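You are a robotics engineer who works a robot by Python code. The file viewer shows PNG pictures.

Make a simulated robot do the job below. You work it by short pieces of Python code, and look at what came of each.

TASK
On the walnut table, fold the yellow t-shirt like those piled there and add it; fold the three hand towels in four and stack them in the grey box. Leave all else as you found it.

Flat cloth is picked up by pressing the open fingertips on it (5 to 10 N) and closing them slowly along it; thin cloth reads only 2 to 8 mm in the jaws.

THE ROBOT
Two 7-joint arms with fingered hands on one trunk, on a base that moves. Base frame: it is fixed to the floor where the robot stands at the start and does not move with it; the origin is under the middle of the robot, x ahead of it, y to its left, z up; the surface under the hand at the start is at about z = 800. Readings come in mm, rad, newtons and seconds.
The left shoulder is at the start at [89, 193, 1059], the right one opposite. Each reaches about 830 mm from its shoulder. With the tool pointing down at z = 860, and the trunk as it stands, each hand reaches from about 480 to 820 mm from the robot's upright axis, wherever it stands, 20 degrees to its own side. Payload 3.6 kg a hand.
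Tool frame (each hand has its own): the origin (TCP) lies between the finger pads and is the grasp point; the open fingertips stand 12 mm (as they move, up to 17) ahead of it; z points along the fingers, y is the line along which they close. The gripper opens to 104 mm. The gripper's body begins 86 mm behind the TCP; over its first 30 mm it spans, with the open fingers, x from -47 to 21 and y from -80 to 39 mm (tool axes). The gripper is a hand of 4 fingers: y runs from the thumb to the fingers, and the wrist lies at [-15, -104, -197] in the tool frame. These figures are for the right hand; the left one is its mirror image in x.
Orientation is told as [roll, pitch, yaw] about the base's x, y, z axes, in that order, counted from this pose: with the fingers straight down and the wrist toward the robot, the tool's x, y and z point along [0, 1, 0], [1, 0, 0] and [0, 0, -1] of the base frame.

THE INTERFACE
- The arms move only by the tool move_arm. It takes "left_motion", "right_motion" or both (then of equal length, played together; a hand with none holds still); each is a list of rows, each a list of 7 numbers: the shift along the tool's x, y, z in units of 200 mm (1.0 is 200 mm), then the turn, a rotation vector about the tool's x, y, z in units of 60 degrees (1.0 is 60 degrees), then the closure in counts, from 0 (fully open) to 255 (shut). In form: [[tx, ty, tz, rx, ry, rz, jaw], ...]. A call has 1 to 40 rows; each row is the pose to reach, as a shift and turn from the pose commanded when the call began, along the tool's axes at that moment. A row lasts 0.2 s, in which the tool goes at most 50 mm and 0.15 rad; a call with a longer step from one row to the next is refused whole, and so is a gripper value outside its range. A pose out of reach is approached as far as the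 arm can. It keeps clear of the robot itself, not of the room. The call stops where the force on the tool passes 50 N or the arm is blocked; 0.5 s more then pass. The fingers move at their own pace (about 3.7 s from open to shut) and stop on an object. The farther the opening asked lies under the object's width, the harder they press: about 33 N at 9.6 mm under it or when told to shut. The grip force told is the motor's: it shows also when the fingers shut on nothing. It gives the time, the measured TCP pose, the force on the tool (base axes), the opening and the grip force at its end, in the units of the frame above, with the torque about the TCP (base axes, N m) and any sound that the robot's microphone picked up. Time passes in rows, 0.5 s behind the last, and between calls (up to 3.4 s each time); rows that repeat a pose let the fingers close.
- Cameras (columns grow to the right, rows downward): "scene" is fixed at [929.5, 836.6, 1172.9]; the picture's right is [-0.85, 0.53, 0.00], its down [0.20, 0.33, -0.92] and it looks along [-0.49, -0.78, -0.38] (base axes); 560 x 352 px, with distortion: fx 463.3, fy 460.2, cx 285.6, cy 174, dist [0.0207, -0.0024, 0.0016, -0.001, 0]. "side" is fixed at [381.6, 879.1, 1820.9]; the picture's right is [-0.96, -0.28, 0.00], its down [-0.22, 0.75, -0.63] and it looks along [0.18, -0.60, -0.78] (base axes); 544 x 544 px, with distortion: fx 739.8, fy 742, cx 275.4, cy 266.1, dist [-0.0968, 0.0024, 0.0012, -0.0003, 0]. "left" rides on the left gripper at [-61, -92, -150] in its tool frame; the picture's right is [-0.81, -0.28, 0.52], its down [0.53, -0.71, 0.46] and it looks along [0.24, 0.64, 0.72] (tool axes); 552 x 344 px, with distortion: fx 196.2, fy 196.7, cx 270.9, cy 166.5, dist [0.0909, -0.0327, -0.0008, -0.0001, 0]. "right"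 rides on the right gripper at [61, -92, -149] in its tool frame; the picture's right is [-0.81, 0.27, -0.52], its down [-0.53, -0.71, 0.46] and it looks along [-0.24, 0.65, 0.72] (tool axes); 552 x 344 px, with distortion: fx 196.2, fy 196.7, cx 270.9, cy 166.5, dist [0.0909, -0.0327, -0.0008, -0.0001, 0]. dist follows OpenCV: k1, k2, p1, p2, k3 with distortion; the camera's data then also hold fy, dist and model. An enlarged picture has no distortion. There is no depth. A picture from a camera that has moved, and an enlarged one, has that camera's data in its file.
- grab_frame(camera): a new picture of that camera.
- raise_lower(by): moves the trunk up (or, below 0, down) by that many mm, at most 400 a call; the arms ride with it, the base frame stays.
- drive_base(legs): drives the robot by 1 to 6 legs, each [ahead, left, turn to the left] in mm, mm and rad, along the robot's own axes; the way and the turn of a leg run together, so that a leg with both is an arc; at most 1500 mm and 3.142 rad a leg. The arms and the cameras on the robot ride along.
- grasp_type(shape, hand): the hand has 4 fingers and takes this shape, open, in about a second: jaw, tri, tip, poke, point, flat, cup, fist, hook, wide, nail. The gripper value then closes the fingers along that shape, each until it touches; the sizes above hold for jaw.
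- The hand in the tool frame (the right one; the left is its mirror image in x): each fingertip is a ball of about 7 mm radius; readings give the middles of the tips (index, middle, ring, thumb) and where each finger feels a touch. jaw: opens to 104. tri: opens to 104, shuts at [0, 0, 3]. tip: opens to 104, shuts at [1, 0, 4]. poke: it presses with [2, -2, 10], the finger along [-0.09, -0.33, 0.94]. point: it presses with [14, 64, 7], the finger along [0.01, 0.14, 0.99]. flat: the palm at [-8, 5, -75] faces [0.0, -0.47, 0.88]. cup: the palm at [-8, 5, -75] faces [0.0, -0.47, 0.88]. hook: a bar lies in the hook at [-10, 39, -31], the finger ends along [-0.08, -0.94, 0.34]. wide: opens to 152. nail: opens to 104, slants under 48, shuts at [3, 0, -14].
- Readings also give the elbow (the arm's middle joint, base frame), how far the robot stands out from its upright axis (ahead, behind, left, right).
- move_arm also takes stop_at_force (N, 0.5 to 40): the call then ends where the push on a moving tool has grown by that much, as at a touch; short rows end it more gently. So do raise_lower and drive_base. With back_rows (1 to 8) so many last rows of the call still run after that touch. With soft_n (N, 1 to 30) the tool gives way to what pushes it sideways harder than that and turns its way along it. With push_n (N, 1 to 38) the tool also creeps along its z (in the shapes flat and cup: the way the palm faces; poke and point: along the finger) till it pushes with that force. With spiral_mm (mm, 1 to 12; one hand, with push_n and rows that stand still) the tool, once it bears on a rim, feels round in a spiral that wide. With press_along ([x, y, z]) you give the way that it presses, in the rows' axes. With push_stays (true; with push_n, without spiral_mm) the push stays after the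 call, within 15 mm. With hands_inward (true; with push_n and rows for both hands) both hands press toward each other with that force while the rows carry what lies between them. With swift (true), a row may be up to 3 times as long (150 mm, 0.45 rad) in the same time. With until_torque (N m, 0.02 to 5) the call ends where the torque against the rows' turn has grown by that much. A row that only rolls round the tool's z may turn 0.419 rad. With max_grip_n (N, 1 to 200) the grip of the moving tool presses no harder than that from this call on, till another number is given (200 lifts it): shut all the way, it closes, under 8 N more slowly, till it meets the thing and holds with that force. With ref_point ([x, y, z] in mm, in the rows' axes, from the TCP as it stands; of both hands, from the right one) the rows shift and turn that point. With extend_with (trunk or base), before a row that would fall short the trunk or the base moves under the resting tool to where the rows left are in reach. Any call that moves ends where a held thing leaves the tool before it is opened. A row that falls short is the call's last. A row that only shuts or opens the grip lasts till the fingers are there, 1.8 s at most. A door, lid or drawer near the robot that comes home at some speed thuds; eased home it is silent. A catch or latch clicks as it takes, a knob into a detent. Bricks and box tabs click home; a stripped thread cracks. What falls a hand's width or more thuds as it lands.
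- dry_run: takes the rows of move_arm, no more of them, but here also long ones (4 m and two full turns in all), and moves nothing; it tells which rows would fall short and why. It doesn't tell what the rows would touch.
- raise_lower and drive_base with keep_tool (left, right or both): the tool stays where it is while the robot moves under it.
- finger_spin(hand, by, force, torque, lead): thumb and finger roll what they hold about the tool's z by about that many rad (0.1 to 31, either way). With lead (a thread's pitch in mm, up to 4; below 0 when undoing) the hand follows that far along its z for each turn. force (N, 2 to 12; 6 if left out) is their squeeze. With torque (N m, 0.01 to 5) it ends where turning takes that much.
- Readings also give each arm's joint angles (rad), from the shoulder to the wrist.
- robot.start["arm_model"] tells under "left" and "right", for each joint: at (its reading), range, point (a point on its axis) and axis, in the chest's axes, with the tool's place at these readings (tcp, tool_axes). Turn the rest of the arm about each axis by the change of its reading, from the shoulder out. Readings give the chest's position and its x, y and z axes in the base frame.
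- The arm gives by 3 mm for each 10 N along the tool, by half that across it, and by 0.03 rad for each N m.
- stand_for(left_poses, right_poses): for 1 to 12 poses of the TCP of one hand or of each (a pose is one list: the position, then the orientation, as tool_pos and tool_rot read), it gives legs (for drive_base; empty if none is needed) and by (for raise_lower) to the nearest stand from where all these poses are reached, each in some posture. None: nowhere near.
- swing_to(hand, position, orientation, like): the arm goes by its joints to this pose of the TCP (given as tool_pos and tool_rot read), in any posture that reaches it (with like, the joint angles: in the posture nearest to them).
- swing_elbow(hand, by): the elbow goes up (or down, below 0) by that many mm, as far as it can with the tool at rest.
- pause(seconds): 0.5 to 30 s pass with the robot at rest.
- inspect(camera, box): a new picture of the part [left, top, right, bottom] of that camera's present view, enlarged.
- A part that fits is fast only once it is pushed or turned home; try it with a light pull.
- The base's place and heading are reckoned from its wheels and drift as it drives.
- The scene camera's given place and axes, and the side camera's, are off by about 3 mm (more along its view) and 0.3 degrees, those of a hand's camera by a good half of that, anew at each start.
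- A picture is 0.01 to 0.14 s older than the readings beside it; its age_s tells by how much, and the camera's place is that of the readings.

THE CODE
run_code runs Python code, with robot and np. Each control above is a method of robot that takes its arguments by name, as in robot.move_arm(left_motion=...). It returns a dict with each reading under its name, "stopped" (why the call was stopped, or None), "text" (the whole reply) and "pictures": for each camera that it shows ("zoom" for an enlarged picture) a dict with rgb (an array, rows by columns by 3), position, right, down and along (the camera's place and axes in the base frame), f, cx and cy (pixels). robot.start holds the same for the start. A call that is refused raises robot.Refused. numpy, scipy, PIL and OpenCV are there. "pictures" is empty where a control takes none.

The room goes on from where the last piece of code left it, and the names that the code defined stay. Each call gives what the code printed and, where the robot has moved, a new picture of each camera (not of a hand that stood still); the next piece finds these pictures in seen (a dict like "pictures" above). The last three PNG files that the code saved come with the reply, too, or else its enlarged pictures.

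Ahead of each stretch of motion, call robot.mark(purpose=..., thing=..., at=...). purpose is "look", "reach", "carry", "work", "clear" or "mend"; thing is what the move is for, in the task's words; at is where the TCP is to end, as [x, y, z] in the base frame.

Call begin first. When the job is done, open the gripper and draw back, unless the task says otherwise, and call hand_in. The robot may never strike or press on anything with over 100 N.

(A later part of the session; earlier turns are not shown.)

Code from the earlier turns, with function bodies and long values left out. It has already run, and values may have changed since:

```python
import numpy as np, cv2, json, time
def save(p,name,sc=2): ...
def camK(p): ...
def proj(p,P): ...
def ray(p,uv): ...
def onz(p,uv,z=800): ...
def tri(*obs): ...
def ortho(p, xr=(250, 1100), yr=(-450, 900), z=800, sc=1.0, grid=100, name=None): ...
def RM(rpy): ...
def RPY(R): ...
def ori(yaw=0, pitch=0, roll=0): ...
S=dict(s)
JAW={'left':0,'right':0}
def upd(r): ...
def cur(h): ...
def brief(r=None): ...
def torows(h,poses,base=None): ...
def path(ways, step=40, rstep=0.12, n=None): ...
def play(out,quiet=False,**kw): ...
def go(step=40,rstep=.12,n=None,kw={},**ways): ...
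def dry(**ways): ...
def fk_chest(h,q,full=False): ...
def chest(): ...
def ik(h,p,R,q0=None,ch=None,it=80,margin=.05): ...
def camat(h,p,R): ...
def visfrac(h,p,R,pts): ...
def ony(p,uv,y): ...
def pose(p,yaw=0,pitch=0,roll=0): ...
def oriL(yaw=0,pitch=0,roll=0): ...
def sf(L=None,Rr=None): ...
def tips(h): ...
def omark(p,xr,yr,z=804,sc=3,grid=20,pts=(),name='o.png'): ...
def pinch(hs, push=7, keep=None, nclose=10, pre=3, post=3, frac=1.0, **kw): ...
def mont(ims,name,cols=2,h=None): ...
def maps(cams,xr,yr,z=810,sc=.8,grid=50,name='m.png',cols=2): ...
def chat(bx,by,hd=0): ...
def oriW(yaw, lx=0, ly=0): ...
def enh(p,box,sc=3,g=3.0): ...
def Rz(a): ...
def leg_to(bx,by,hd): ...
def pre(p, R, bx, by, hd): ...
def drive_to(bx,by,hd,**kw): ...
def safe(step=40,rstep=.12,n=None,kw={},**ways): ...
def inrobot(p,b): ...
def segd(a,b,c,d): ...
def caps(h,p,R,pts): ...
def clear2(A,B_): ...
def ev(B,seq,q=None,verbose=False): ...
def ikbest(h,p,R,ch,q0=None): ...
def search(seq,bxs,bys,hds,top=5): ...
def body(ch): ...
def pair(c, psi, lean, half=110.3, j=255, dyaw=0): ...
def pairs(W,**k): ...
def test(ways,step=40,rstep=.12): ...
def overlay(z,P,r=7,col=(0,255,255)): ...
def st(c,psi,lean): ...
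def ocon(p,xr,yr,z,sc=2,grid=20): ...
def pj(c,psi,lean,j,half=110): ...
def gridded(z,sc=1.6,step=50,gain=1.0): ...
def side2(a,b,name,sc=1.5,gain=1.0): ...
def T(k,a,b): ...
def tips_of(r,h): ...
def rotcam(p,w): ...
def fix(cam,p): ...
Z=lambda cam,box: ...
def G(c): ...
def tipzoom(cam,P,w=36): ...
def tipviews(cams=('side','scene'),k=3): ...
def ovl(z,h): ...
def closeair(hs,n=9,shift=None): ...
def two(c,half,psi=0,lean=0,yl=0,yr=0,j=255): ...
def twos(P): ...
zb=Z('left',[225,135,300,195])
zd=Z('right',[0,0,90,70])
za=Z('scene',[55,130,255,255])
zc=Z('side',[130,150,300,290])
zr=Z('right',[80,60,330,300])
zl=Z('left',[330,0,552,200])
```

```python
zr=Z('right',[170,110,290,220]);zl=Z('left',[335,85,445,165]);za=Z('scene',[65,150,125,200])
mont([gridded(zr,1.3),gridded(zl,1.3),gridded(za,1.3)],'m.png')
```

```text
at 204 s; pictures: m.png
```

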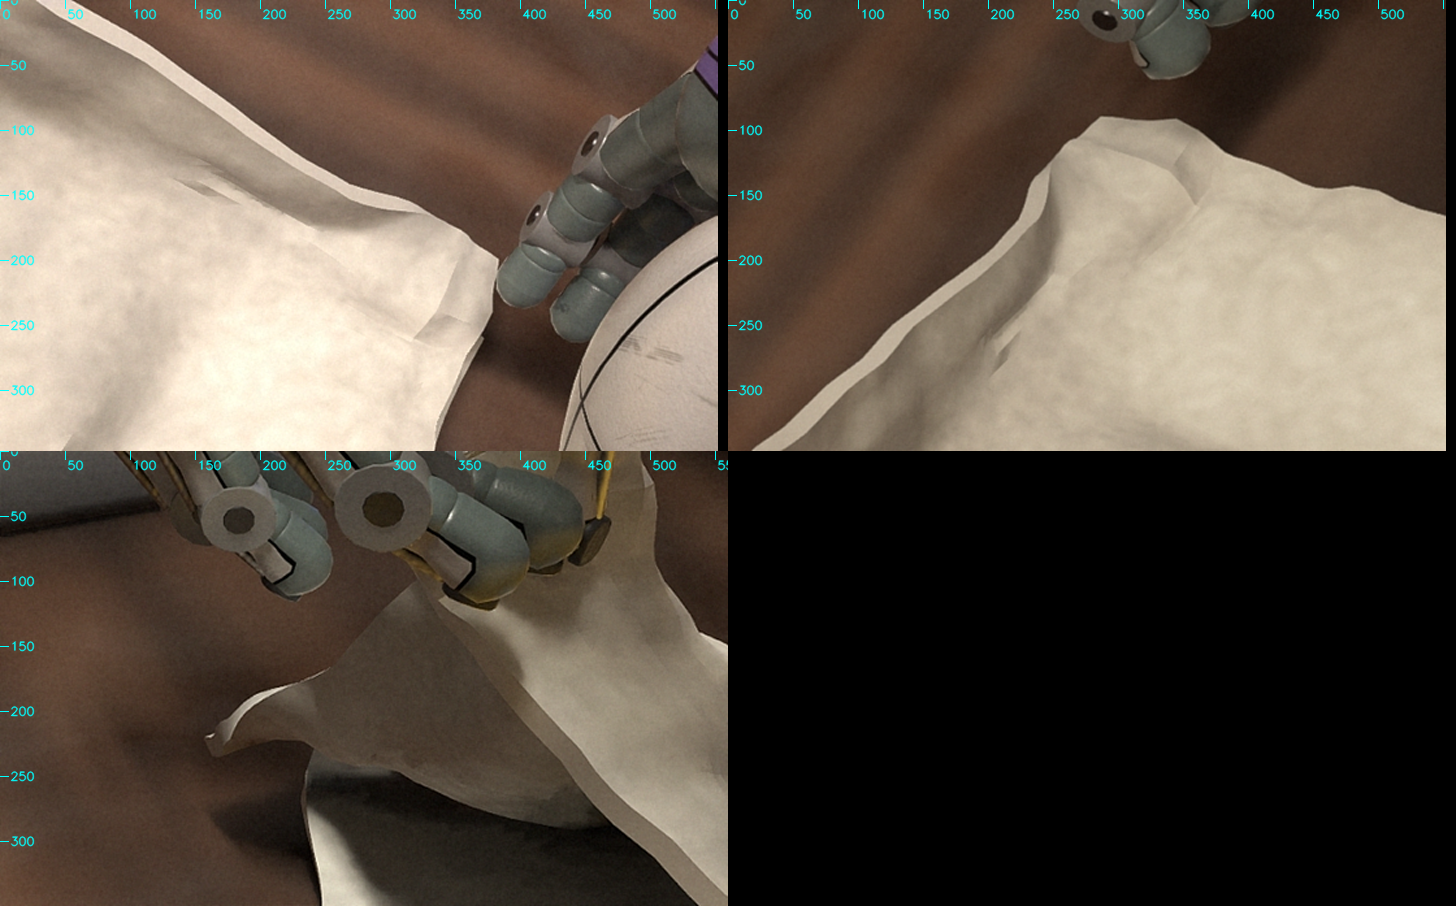

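```python
print(tri((zr,(383,198)),(zl,(287,90)),(za,(160,222))))
print(tri((zr,(270,143)),(zl,(226,168))),tri((zr,(330,167)),(zl,(250,118))),tri((zr,(377,240)),(zl,(346,92))))
print(onz(za,(235,262),805),onz(zr,(370,260),805))
```

```text
(array([837.84426114, -48.61541247, 816.65382904]), [2.1930346755250816, 1.3667188609159164, 0.854757519621737])
(array([824.2522144 ,   3.31126348, 844.07946456]), [1.243620610540981, 1.2436206105409637]) (array([830.95627275, -20.17620018, 836.63176758]), [0.36149102557352997, 0.36149102557331814]) (array([820.76733215, -51.82790979, 816.64175242]), [1.3445981991236635, 1.344598199123744])
[821.59729967 -37.45168692 805.        ] [818.37667832 -55.84172641 805.        ]
at 204 s; pictures: none, as the robot has not moved
```

```python
robot.mark(purpose='mend',thing='white hand towel',at=[817,-26,826])
safe(right=[([812,-30,866],oriL(-10,8),140),([817,-26,826],oriL(-10,8),140)],step=15);print(tips('right'))
def closeair(hs,n=9,shift=None,**kw):
    out={}
    for h in hs:
        p,R=cur(h);j0=JAW[h];sh=np.array((shift or {}).get(h,[0,0,0]),float)
        out[h]=[(p+sh*i/n,R,j0+(255-j0)*i/n) for i in range(1,n+1)];out[h]+=[out[h][-1]]*2
    return play(out,quiet=True,**kw)
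closeair(['right'],max_grip_n=15);brief();print(S['right_fingertips'])
zr=Z('right',[170,130,340,270]);zl=Z('left',[335,55,465,165]);mont([zr,zl],'m.png')
```

```text
[[846.37613477 -25.43481805 818.76237765]
 [843.34334092 -41.45122011 818.18183803]
 [842.01431886 -59.09101864 822.27588348]
 [786.12792729 -20.00186348 828.24322676]]
t 209.1 stopped None base [107.3, -47.6, 0.003] trunk [-288.0, 248.0]
  left [808.7, 165.7, 934.8] [0.2, 0.0, -25.1] F [-0.1, -0.2, -0.7] w 0.0 g 33.2 elb [457.0, 322.0, 1063.1]
  right [817.0, -25.5, 826.6] [0.0, 7.9, -10.0] F [0.0, -0.1, 0.6] w 7.1 g 15.0 elb [507.0, -200.0, 1040.0]
[[6.1, 11.1, 3.5], [-11.3, 9.4, 3.2], [-28.0, 5.7, 0.5], [1.3, -5.1, 1.5]]
at 209 s; pictures: scene, right, side, m.png
```

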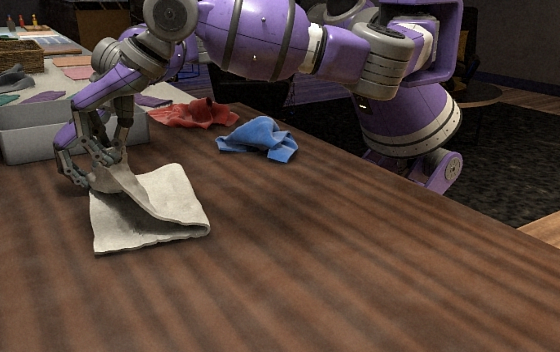

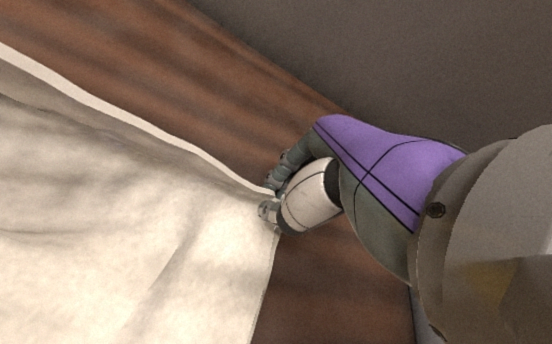

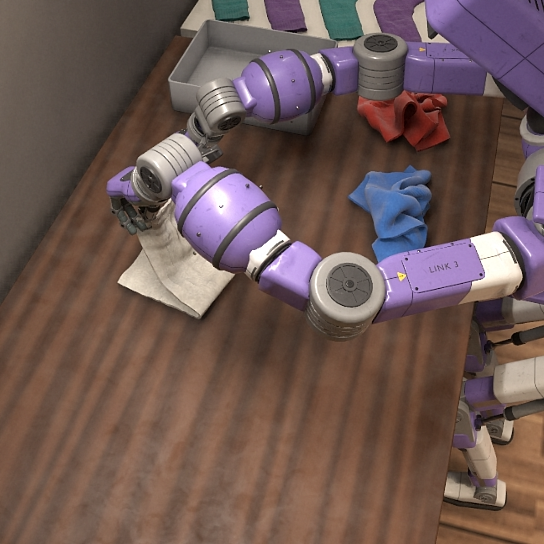

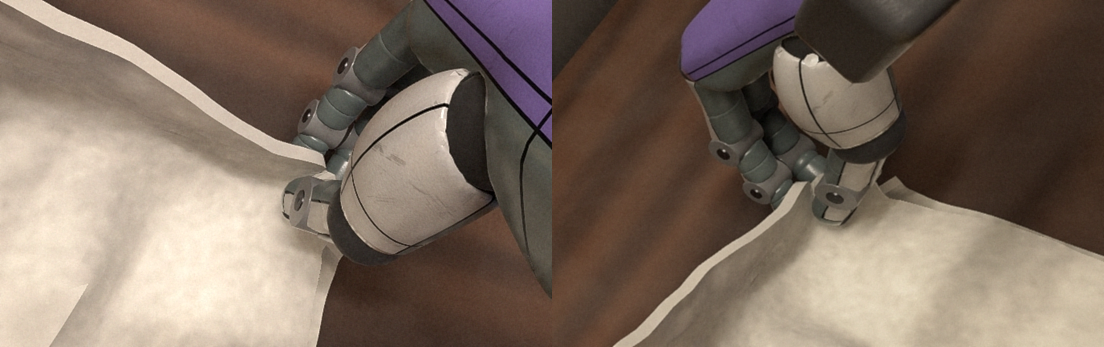

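```python
L=[([760,212,945],oriL(-20,-2),255),([650,232,968],oriL(-16,-6),255)]
Rr=[([745,-10,925],oriL(-10,0),255),([614,7,968],oriL(-9,-6),255)]
robot.mark(purpose='mend',thing='white hand towel',at=[650,232,968])
safe(left=L,right=Rr,step=22);brief()
za=Z('scene',[55,130,265,265]);zc=Z('side',[100,150,300,350]);mont([za,zc],'m.png')
maps([zc,za],(600,920),(-100,280),z=805,sc=1.6,grid=20,name='m2.png')
```

```text
t 212.4 stopped None base [107.3, -47.6, 0.003] trunk [-288.0, 248.0]
  left [649.6, 231.2, 967.7] [0.0, -5.9, -15.9] F [-0.5, -0.5, -0.2] w 0.0 g 33.5 elb [309.0, 441.0, 1068.0]
  right [614.0, 6.6, 968.1] [0.0, -6.0, -9.1] F [0.4, 0.0, -0.3] w 6.2 g 15.3 elb [495.0, -278.0, 1145.0]
at 213 s; pictures: scene, right, left, side, m.png, m2.png
```

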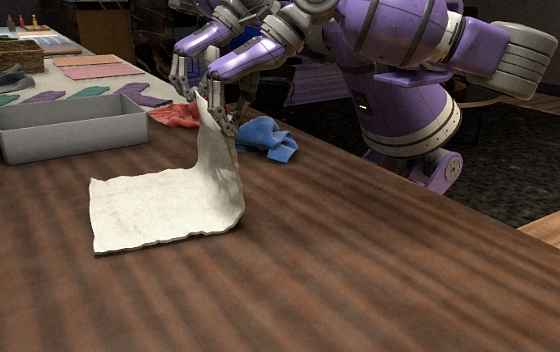

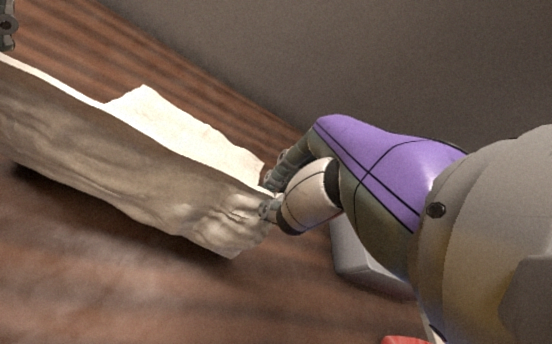

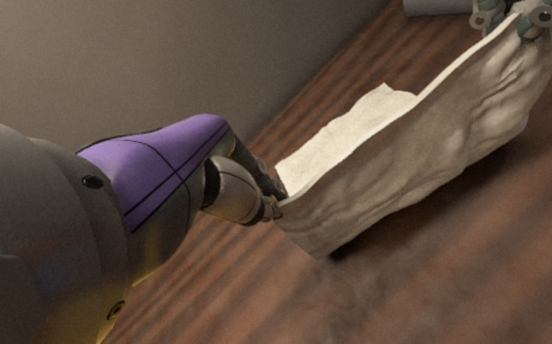

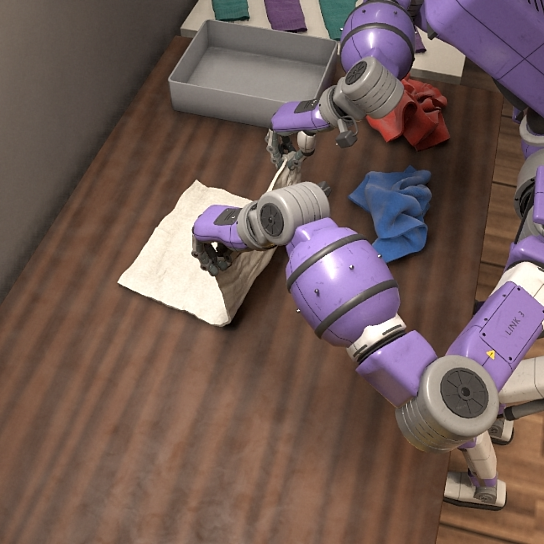

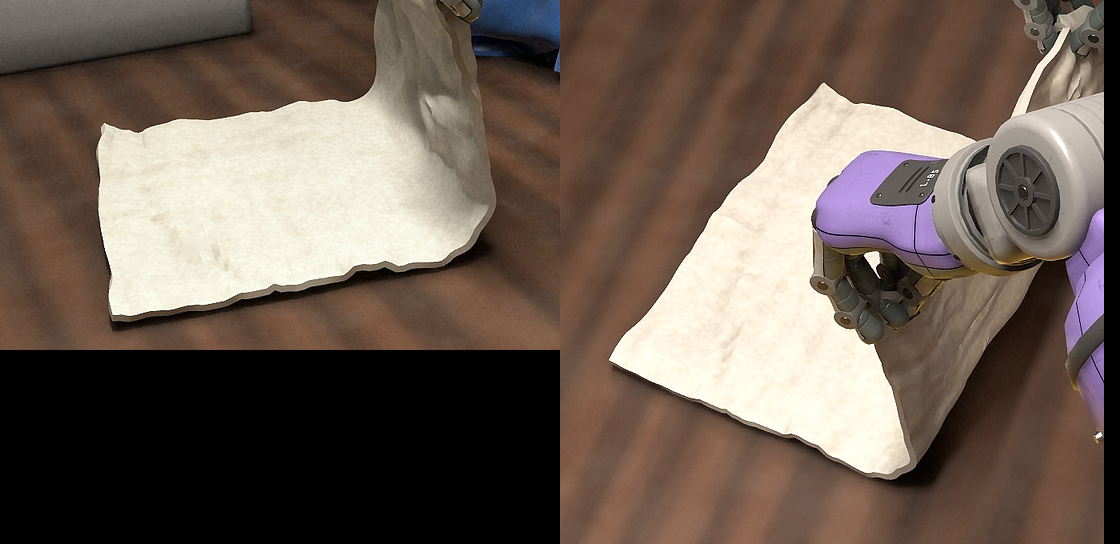

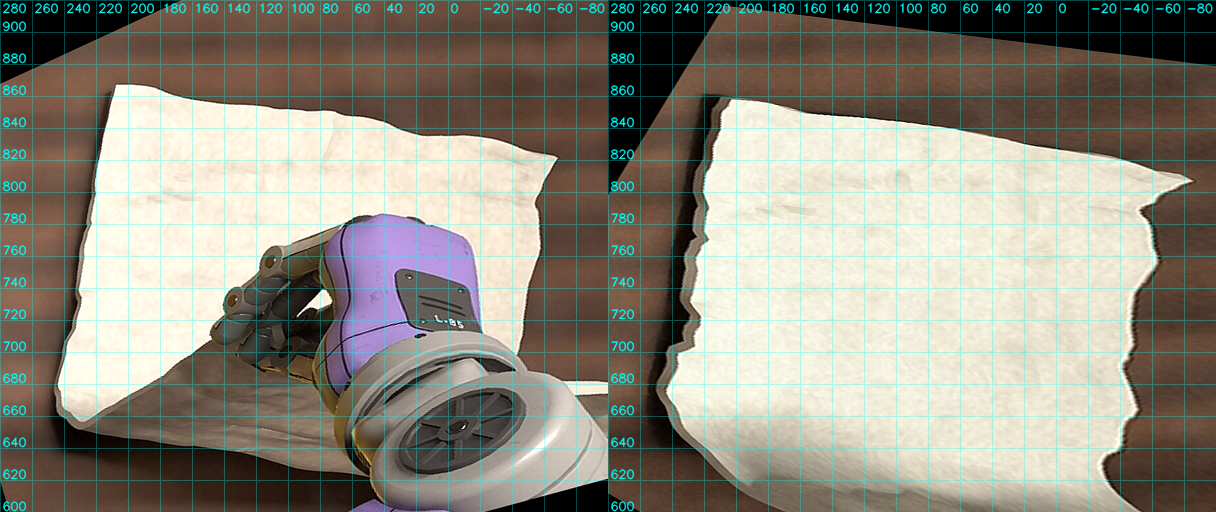

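```python
L=[([690,226,972],oriL(-16,-4),255),([790,208,915],oriL(-18,-4),255),([836,200,828],oriL(-20,-8),255)]
Rr=[([652,0,972],oriL(-9,-3),255),([752,-19,915],oriL(-9,3),255),([798,-28,824],oriL(-9,6),255)]
robot.mark(purpose='work',thing='white hand towel',at=[836,200,828])
safe(left=L,right=Rr,step=22);brief()
robot.mark(purpose='clear',thing='white hand towel',at=[805,-30,870])
safe(right=[([799,-28,825],oriL(-9,5),200),([804,-29,831],oriL(-9,0),135),([806,-30,870],oriL(-9,0),130)],n=10)
za=Z('scene',[55,130,265,265]);zc=Z('side',[100,150,300,350]);zl=Z('left',[230,60,552,344]);zr=Z('right',[0,60,322,344]);mont([za,zc,zl,zr],'m.png')
```

```text
t 216.3 stopped None base [107.3, -47.6, 0.003] trunk [-288.0, 248.0]
  left [836.3, 198.9, 828.6] [-0.3, -7.9, -19.8] F [-0.4, -1.3, 0.0] w 0.0 g 33.0 elb [441.0, 338.0, 1007.0]
  right [798.1, -27.5, 823.5] [0.2, 6.1, -8.8] F [0.4, 0.9, 0.4] w 5.1 g 15.4 elb [510.0, -235.0, 1048.0]
at 219 s; pictures: scene, right, left, side, m.png
```

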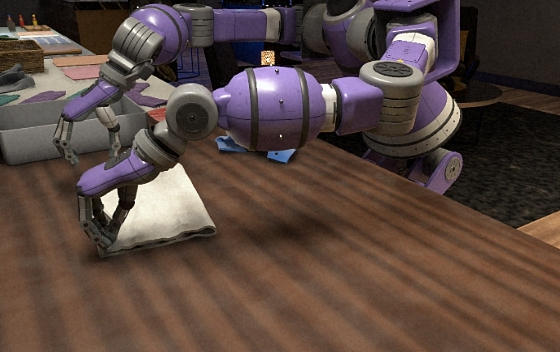

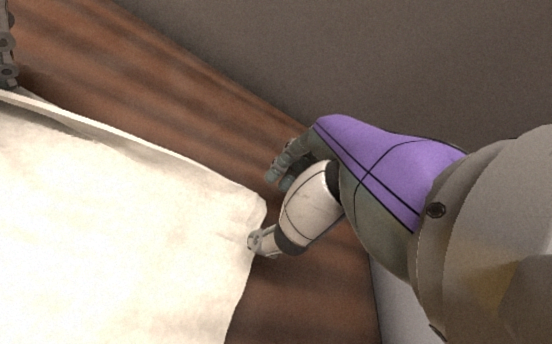

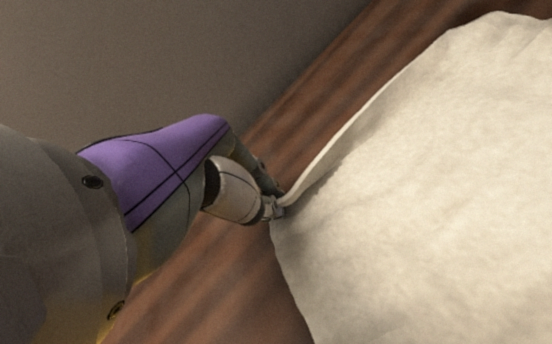

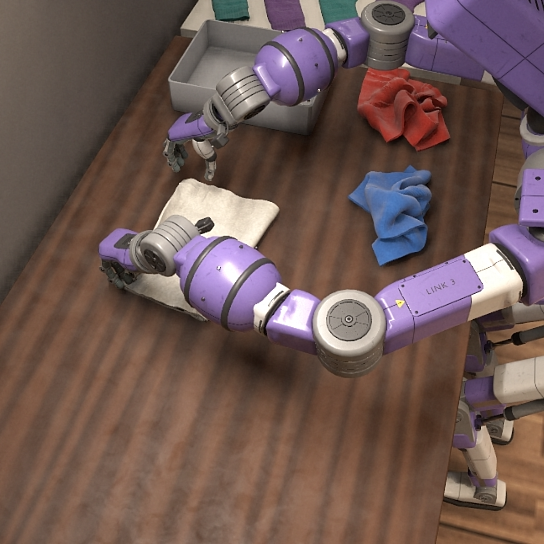

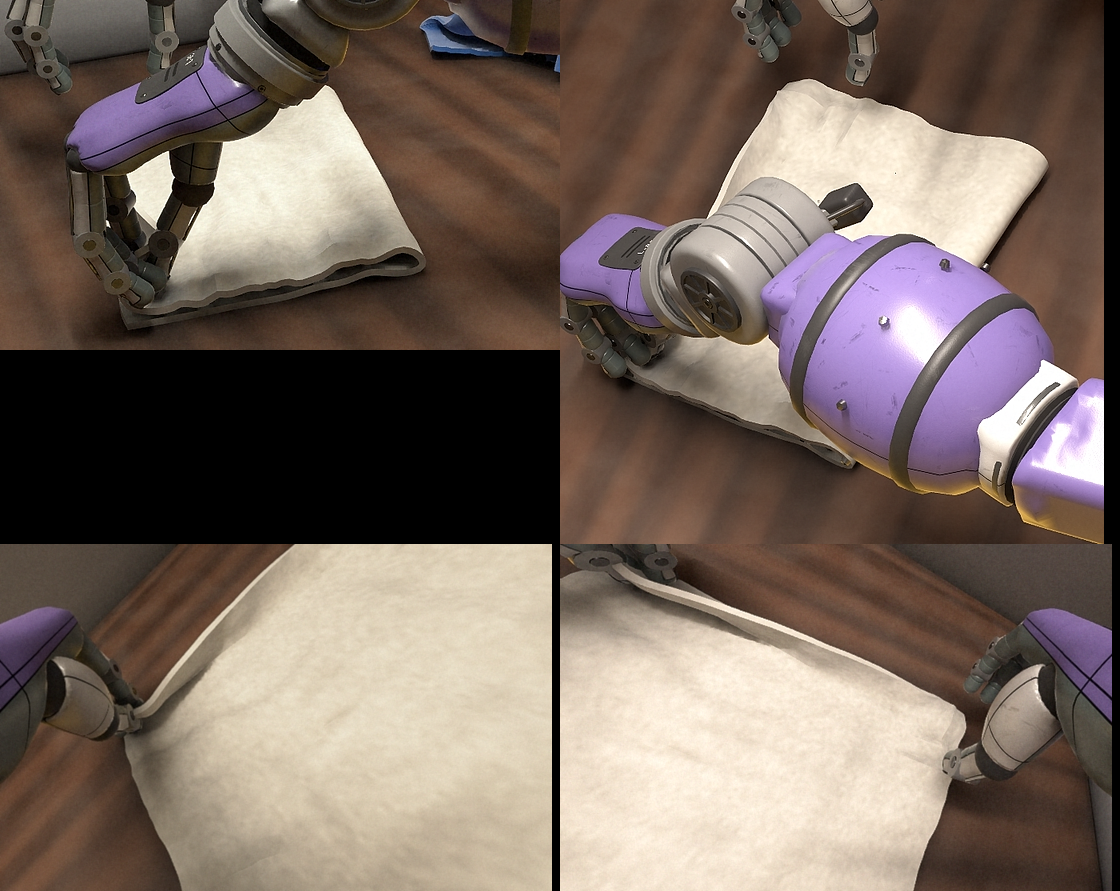

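```python
robot.mark(purpose='mend',thing='white hand towel',at=[862,190,824])
safe(left=[([833,200,820],oriL(-20,-15),255)],n=3)
p,R=cur('left');d=np.array([np.cos(np.radians(-20)),np.sin(np.radians(-20)),0])
o=[(p,R,255)]*2
for i in range(1,12):
    j=255-(255-105)*i/11;w=104*(255-j)/255
    o.append((p+d*max(0,w/2)*.97+[0,0,w/2*np.sin(np.radians(15))*.7],R,j))
o+=[o[-1]]*2
play({'left':o},push_n=4,quiet=True);brief();print(tips('left'))
za=Z('scene',[55,170,175,265]);zl=Z('left',[200,110,380,280]);mont([za,zl],'m.png')
```

```text
t 223.9 stopped None base [107.3, -47.6, 0.003] trunk [-288.0, 248.0]
  left [861.2, 189.1, 825.9] [0.0, -14.9, -20.1] F [0.6, -0.7, 2.8] w 59.8 g 0.0 elb [444.0, 329.0, 997.0]
  right [805.3, -30.2, 870.3] [-0.3, 0.1, -8.9] F [0.1, -0.4, -0.1] w 49.2 g 0.1 elb [509.0, -245.0, 1074.0]
[[893.60878342 170.73706041 832.4675876 ]
 [900.03575884 186.06157404 831.5330989 ]
 [905.46566    202.1771503  835.1406431 ]
 [827.0855082  201.48494288 813.34792292]]
at 224 s; pictures: scene, left, side, m.png
```

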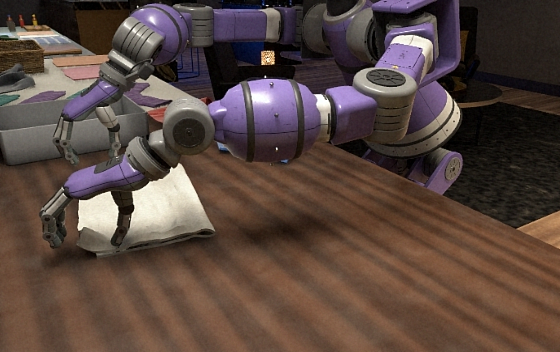

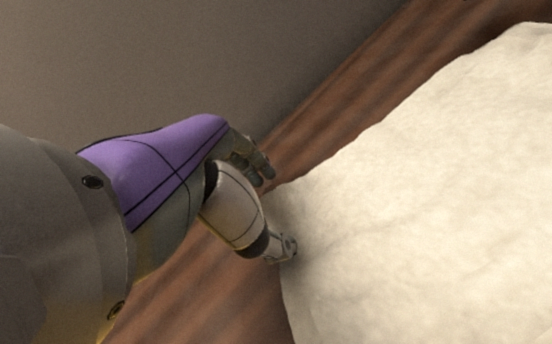

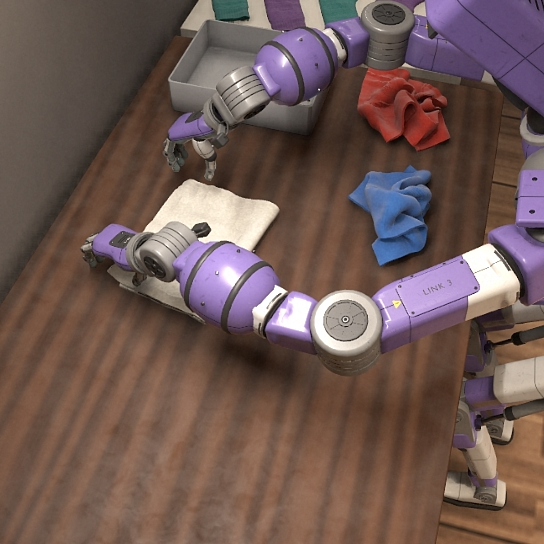

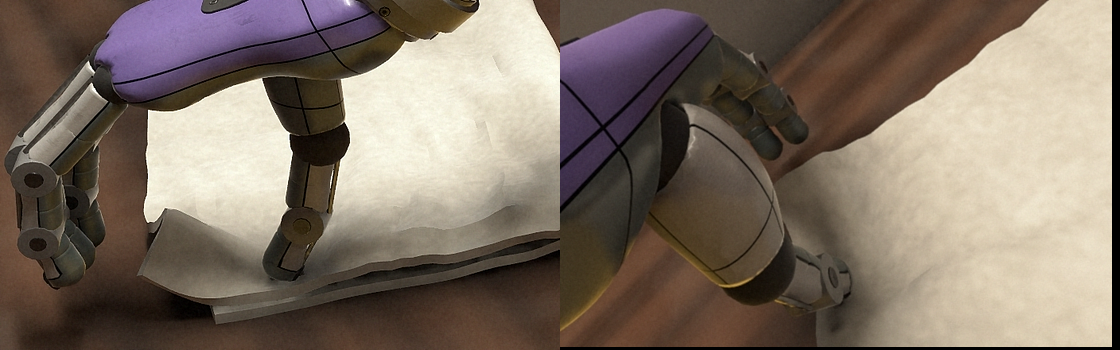

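```python
print(np.round(onz(za,(138,275),822)),np.round(onz(za,(214,322),803)))
p,R=cur('left');ax=np.array([.988,-.156,0])
robot.mark(purpose='work',thing='white hand towel',at=(p-ax*16).tolist())
play({'left':[(p-ax*16*i/5-[0,0,.3],R,JAW['left']) for i in range(1,6)]+[(p-ax*16+[0,0,8],R,JAW['left']),(p-ax*16+[0,0,30],R,JAW['left']),(p-ax*20+[0,0,55],R,JAW['left'])]},quiet=True);brief()
za=Z('scene',[55,140,255,270]);zl=Z('left',[230,60,552,344]);zr=Z('right',[0,60,322,344]);mont([za,zl,zr],'m.png')
maps([za,zl,zr],(600,920),(-100,280),z=809,sc=1.4,grid=20,name='m2.png',cols=3)
```

```text
[880. 200. 822.] [858. 217. 803.]
t 226.0 stopped None base [107.3, -47.6, 0.003] trunk [-288.0, 248.0]
  left [841.6, 192.8, 878.5] [0.1, -15.0, -20.0] F [-0.2, 0.1, -0.5] w 62.1 g 0.0 elb [431.0, 351.0, 1016.0]
  right [805.4, -30.1, 870.2] [-0.3, 0.1, -8.9] F [0.2, -0.2, -0.1] w 49.2 g 0.0 elb [509.0, -245.0, 1074.0]
at 226 s; pictures: scene, left, side, m.png, m2.png
```

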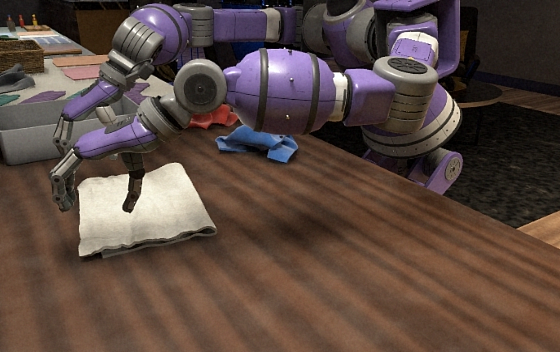

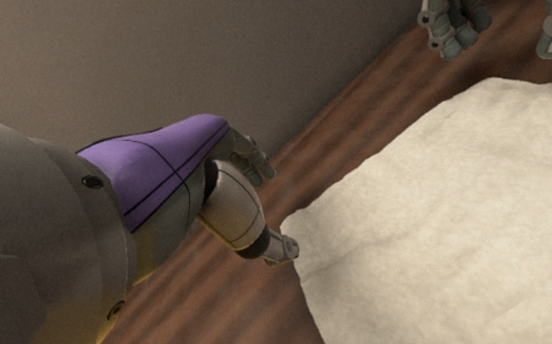

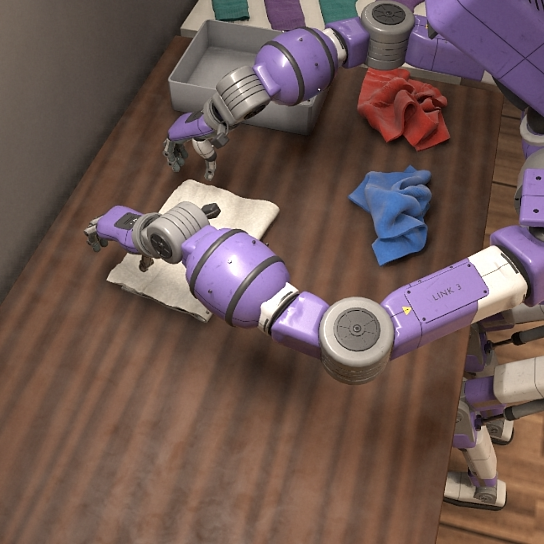

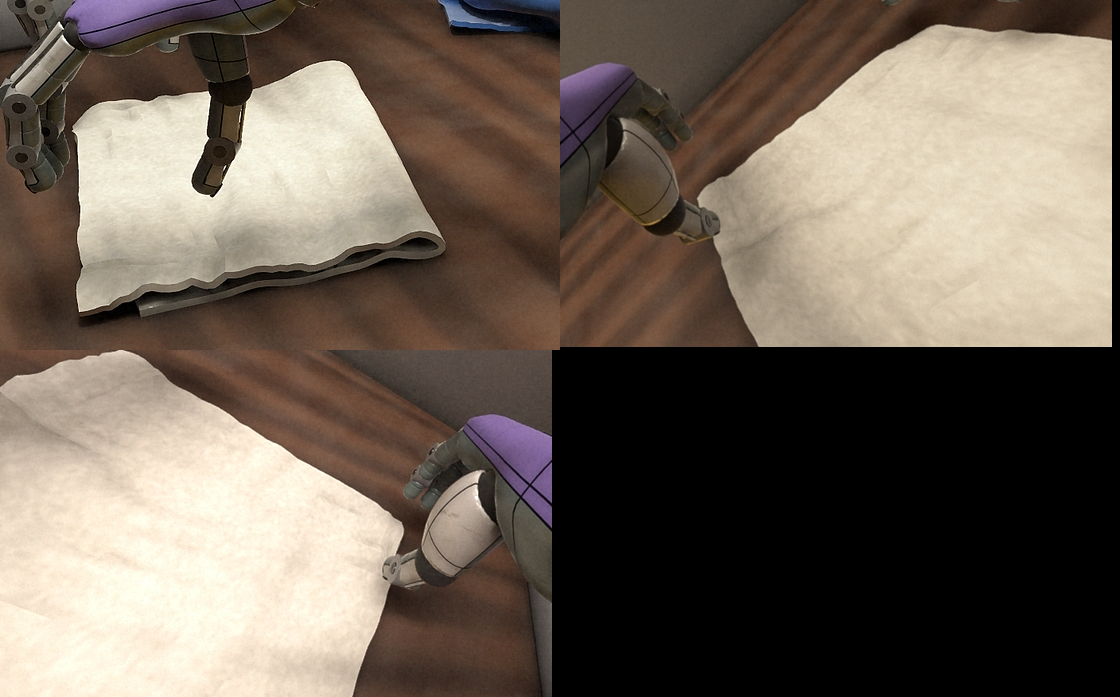

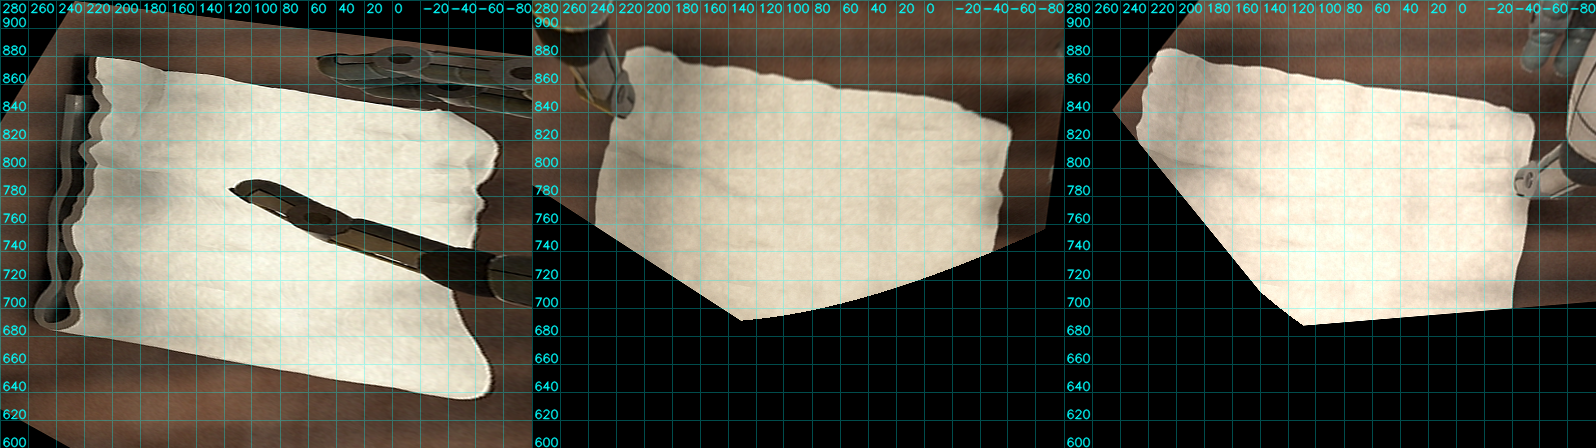

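```python
a=omark(zl,(790,930),(140,260),z=809,sc=4,name=None);b=omark(zr,(760,900),(-90,30),z=811,sc=4,name=None);mont([a,b],'m.png')
for pit in(0,3,6):
    test(dict(left=[([866,185,845],oriL(-9,pit),185),([866,185,815],oriL(-9,pit),185)],right=[([826,-25,845],oriL(-9,pit),185),([826,-25,815],oriL(-9,pit),185)]))
zs=Z('scene',[65,165,145,215]);save(zs,'a.png',1.5)
```

```text
4 ['every row is in reach']
5 ['every row is in reach']
5 ['every row is in reach']
at 226 s; pictures: scene, side, m.png, a.png
```

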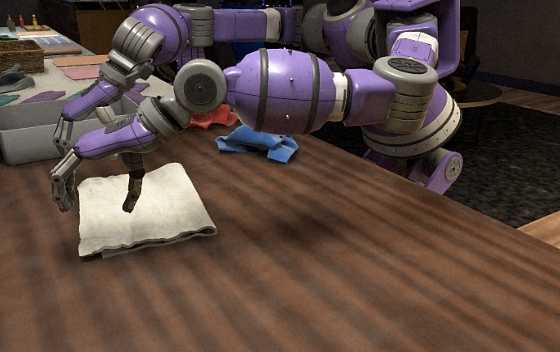

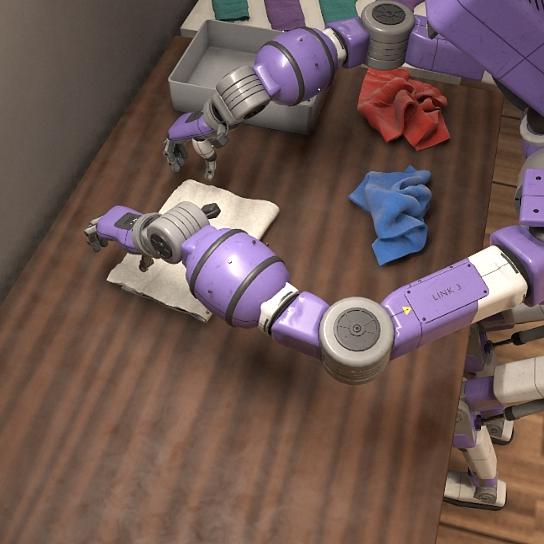

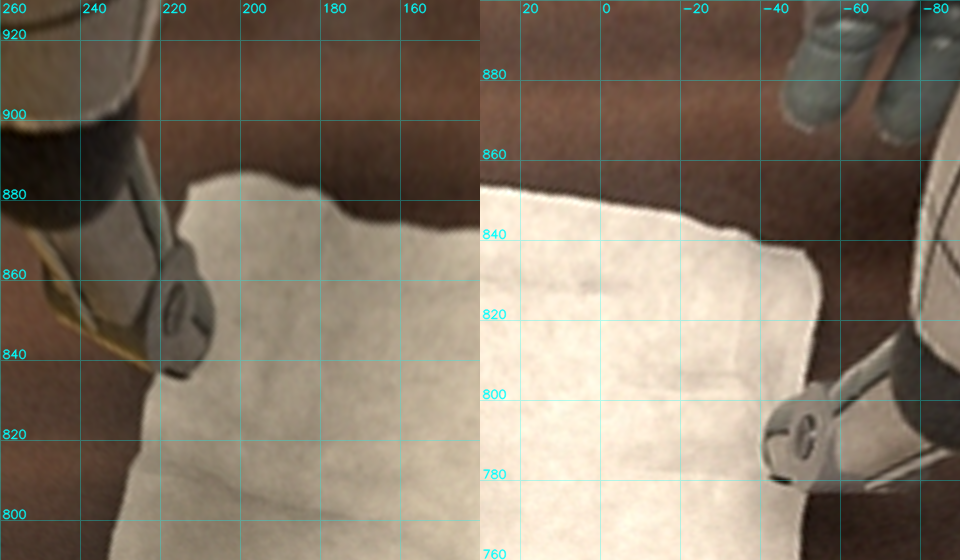

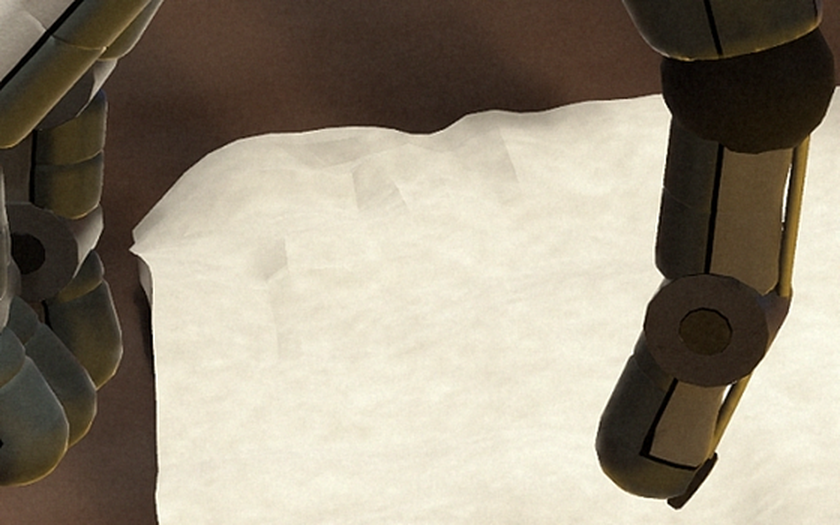

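```python
robot.mark(purpose='mend',thing='white hand towel',at=[869,188,815])
safe(left=[([866,188,850],oriL(-9,2),180),([870,187,819],oriL(-9,5),180)],right=[([828,-25,850],oriL(-9,3),198),([833,-24,819],oriL(-9,5),198)],step=18);print(tips('left'),tips('right'))
pinch(['left','right'],keep={'left':-.8,'right':-.8},push=4,quiet=True,nclose=7,pre=4,max_grip_n=15)
print(S['left_fingertips'],S['right_fingertips'])
za=Z('scene',[55,170,175,265]);zl=Z('left',[200,110,380,280]);zr=Z('right',[170,130,340,270]);mont([za,zl,zr],'m.png')
```

```text
[[888.21382108 178.3129212  812.65098559]
 [892.60077369 194.82500141 813.34080741]
 [896.11420847 211.89649469 816.92269141]
 [847.52092597 191.05354262 818.91874861]] [[851.24449832 -19.87474382 813.89878131]
 [850.10424685 -37.41029725 812.82444774]
 [845.91838993 -53.76452458 816.73697252]
 [816.08566733 -20.08199385 817.81204725]]
t 229.0 stopped stopped in row 3 (right hand): the held thing left the tool; the commanded pose is now the measured one base [107.3, -47.6, 0.003] trunk [-289.0, 247.0]
  left [869.1, 186.8, 816.2] [-0.1, 5.0, -9.3] F [-0.3, -0.1, 0.3] w 29.2 g 0.0 elb [497.0, 230.0, 1028.0]
  right [833.5, -23.7, 817.1] [0.0, 4.8, -9.1] F [0.6, -0.2, 0.9] w 23.7 g 0.1 elb [505.0, -186.0, 1040.0]
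[[-6.3, 21.2, 3.8], [11.2, 22.2, 3.8], [28.6, 22.6, 0.1], [0.4, -23.0, 3.4]] [[5.9, 17.6, 4.3], [-10.7, 19.3, 4.4], [-28.9, 20.0, 1.1], [0.3, -22.3, 3.0]]
at 229 s; pictures: scene, right, left, side, m.png
```

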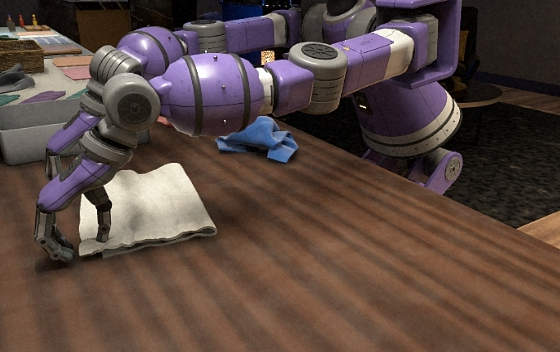

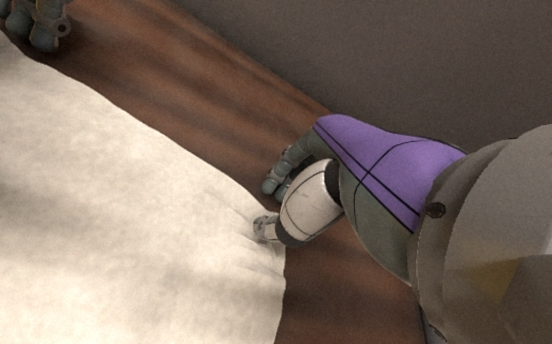

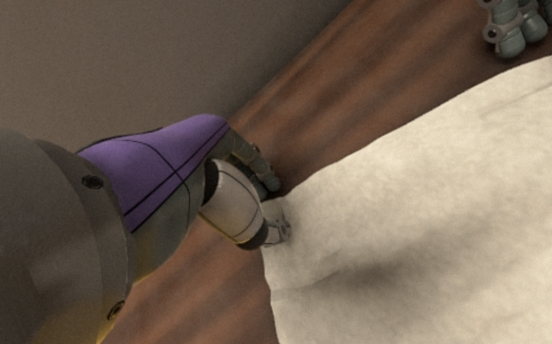

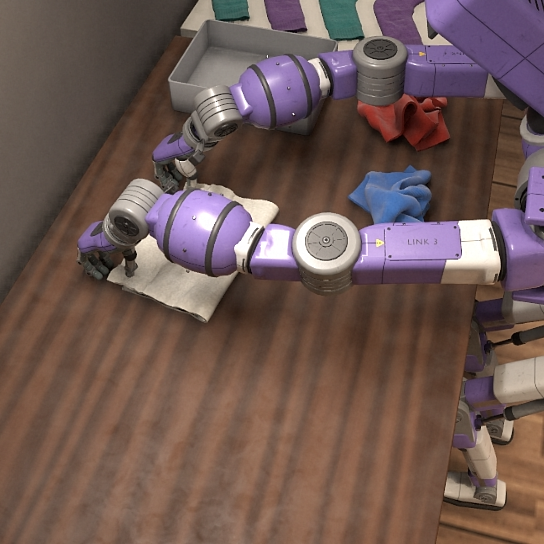

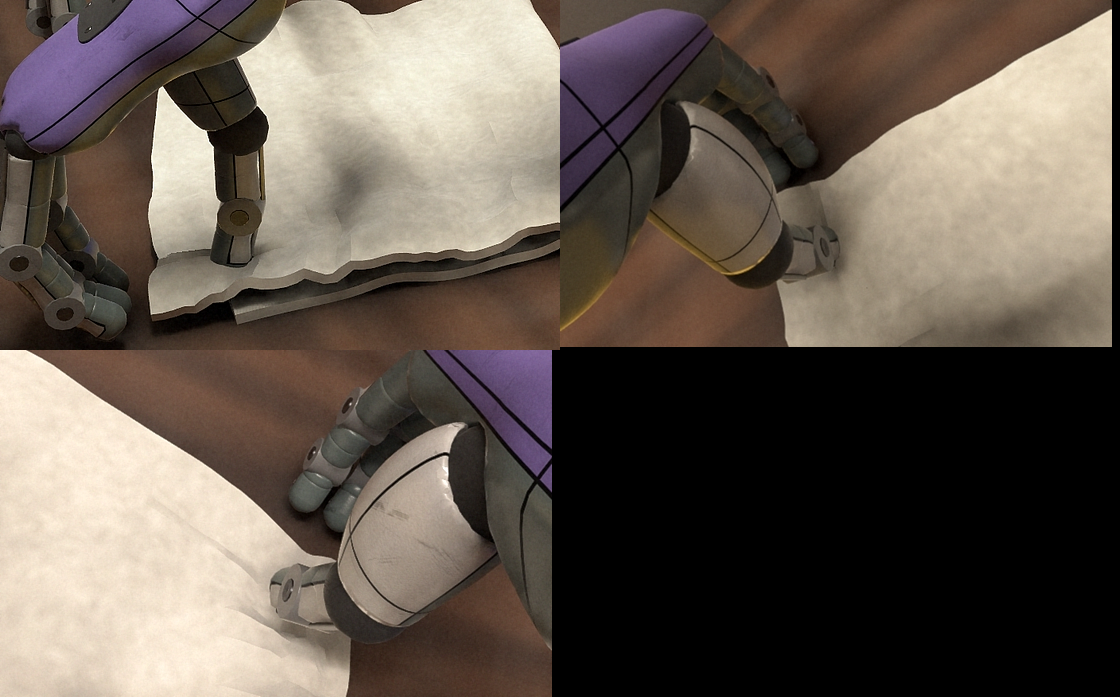

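```python
JAW['left']=180; JAW['right']=198
import inspect as _i
brief()
```

```text
t 229.0 stopped stopped in row 3 (right hand): the held thing left the tool; the commanded pose is now the measured one base [107.3, -47.6, 0.003] trunk [-289.0, 247.0]
  left [869.1, 186.8, 816.2] [-0.1, 5.0, -9.3] F [-0.3, -0.1, 0.3] w 29.2 g 0.0 elb [497.0, 230.0, 1028.0]
  right [833.5, -23.7, 817.1] [0.0, 4.8, -9.1] F [0.6, -0.2, 0.9] w 23.7 g 0.1 elb [505.0, -186.0, 1040.0]
at 229 s; pictures: none, as the robot has not moved
```

```python
maps(['side','scene'],(560,960),(-140,320),z=808,sc=1.4,name='m.png')
mont([G('left')['rgb'],G('right')['rgb']],'h.png',2)
print(tips('left'),tips('right'))
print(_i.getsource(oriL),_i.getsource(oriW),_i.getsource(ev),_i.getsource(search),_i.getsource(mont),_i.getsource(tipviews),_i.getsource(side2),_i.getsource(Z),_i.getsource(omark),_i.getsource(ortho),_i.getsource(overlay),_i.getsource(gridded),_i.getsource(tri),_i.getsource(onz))
```

```text
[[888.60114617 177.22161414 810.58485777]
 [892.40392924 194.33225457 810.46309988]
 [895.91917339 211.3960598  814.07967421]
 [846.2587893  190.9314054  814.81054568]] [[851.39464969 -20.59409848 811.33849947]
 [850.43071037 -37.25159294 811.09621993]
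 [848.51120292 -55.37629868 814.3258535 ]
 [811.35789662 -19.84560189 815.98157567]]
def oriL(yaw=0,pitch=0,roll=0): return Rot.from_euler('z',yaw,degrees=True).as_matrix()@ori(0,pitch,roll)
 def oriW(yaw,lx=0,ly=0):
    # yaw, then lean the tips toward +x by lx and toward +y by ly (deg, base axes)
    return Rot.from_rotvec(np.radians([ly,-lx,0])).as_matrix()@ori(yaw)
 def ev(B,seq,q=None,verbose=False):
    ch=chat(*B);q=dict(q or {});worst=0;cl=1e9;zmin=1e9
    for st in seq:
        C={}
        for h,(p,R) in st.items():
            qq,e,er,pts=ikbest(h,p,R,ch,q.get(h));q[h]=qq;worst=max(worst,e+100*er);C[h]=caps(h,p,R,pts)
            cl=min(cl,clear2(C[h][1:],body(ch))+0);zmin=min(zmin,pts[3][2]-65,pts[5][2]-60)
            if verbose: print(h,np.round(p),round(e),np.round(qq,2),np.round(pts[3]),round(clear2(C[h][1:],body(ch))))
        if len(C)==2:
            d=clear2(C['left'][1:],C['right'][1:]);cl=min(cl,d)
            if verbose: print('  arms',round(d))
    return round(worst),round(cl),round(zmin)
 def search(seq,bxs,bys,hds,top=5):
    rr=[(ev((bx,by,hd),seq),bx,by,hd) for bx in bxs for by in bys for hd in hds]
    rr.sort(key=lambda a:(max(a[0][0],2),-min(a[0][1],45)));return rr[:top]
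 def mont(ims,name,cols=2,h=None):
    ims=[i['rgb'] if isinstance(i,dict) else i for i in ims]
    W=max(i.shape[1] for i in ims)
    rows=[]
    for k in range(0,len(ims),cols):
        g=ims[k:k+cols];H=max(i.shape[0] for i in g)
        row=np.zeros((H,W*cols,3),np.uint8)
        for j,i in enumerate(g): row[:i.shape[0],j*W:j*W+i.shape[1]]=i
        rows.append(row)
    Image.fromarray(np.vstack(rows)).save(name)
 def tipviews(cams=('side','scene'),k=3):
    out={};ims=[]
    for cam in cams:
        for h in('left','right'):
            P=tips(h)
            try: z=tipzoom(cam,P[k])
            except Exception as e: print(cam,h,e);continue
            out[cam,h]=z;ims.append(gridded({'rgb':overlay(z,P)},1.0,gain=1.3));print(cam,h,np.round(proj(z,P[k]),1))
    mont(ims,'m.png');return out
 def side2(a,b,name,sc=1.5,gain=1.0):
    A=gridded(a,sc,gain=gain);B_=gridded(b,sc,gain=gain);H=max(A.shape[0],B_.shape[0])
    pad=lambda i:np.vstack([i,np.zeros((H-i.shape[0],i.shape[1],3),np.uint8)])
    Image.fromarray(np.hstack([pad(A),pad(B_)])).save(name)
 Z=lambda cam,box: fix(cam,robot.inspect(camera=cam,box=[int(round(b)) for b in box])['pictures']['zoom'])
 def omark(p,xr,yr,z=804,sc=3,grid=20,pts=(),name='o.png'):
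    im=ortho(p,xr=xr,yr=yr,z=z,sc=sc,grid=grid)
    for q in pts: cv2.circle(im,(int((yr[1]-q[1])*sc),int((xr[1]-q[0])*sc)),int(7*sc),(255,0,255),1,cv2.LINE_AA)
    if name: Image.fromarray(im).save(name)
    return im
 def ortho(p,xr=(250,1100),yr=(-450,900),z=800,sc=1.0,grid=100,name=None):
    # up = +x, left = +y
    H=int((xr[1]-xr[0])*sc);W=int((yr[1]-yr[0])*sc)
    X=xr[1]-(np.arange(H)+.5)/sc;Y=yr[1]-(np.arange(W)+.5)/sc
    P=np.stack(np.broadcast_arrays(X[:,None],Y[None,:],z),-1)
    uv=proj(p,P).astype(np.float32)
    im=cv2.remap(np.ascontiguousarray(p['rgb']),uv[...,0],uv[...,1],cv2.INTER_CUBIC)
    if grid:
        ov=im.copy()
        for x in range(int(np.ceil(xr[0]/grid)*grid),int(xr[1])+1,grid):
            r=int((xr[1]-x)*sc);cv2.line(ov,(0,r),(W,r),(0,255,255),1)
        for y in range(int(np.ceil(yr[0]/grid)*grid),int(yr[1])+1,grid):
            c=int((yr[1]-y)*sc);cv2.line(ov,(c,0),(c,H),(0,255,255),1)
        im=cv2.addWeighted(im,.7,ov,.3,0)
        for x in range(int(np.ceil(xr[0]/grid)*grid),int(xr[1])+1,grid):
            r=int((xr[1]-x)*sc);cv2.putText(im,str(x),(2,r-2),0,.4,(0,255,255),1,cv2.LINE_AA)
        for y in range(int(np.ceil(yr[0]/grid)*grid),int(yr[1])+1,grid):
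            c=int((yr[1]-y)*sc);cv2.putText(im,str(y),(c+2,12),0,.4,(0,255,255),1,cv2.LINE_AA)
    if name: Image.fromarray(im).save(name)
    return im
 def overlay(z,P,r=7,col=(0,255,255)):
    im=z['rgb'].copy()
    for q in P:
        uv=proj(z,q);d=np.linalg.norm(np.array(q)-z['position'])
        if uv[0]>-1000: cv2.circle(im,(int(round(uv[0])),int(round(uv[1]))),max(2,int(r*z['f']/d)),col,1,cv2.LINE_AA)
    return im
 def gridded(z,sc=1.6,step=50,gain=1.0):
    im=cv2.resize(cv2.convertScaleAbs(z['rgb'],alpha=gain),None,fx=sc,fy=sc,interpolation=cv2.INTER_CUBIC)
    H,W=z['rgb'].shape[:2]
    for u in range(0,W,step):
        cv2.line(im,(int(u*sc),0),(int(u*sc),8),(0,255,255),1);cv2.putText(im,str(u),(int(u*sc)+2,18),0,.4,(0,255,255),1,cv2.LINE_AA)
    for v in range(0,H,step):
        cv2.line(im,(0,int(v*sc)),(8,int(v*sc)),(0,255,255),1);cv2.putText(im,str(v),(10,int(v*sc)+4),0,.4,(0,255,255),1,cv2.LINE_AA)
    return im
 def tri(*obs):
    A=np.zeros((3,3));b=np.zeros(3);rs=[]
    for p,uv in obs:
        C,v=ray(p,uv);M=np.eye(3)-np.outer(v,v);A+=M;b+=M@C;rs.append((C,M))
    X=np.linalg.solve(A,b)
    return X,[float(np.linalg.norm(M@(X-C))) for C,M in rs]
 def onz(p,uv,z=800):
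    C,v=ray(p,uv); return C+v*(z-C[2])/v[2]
at 229 s; pictures: m.png, h.png
```

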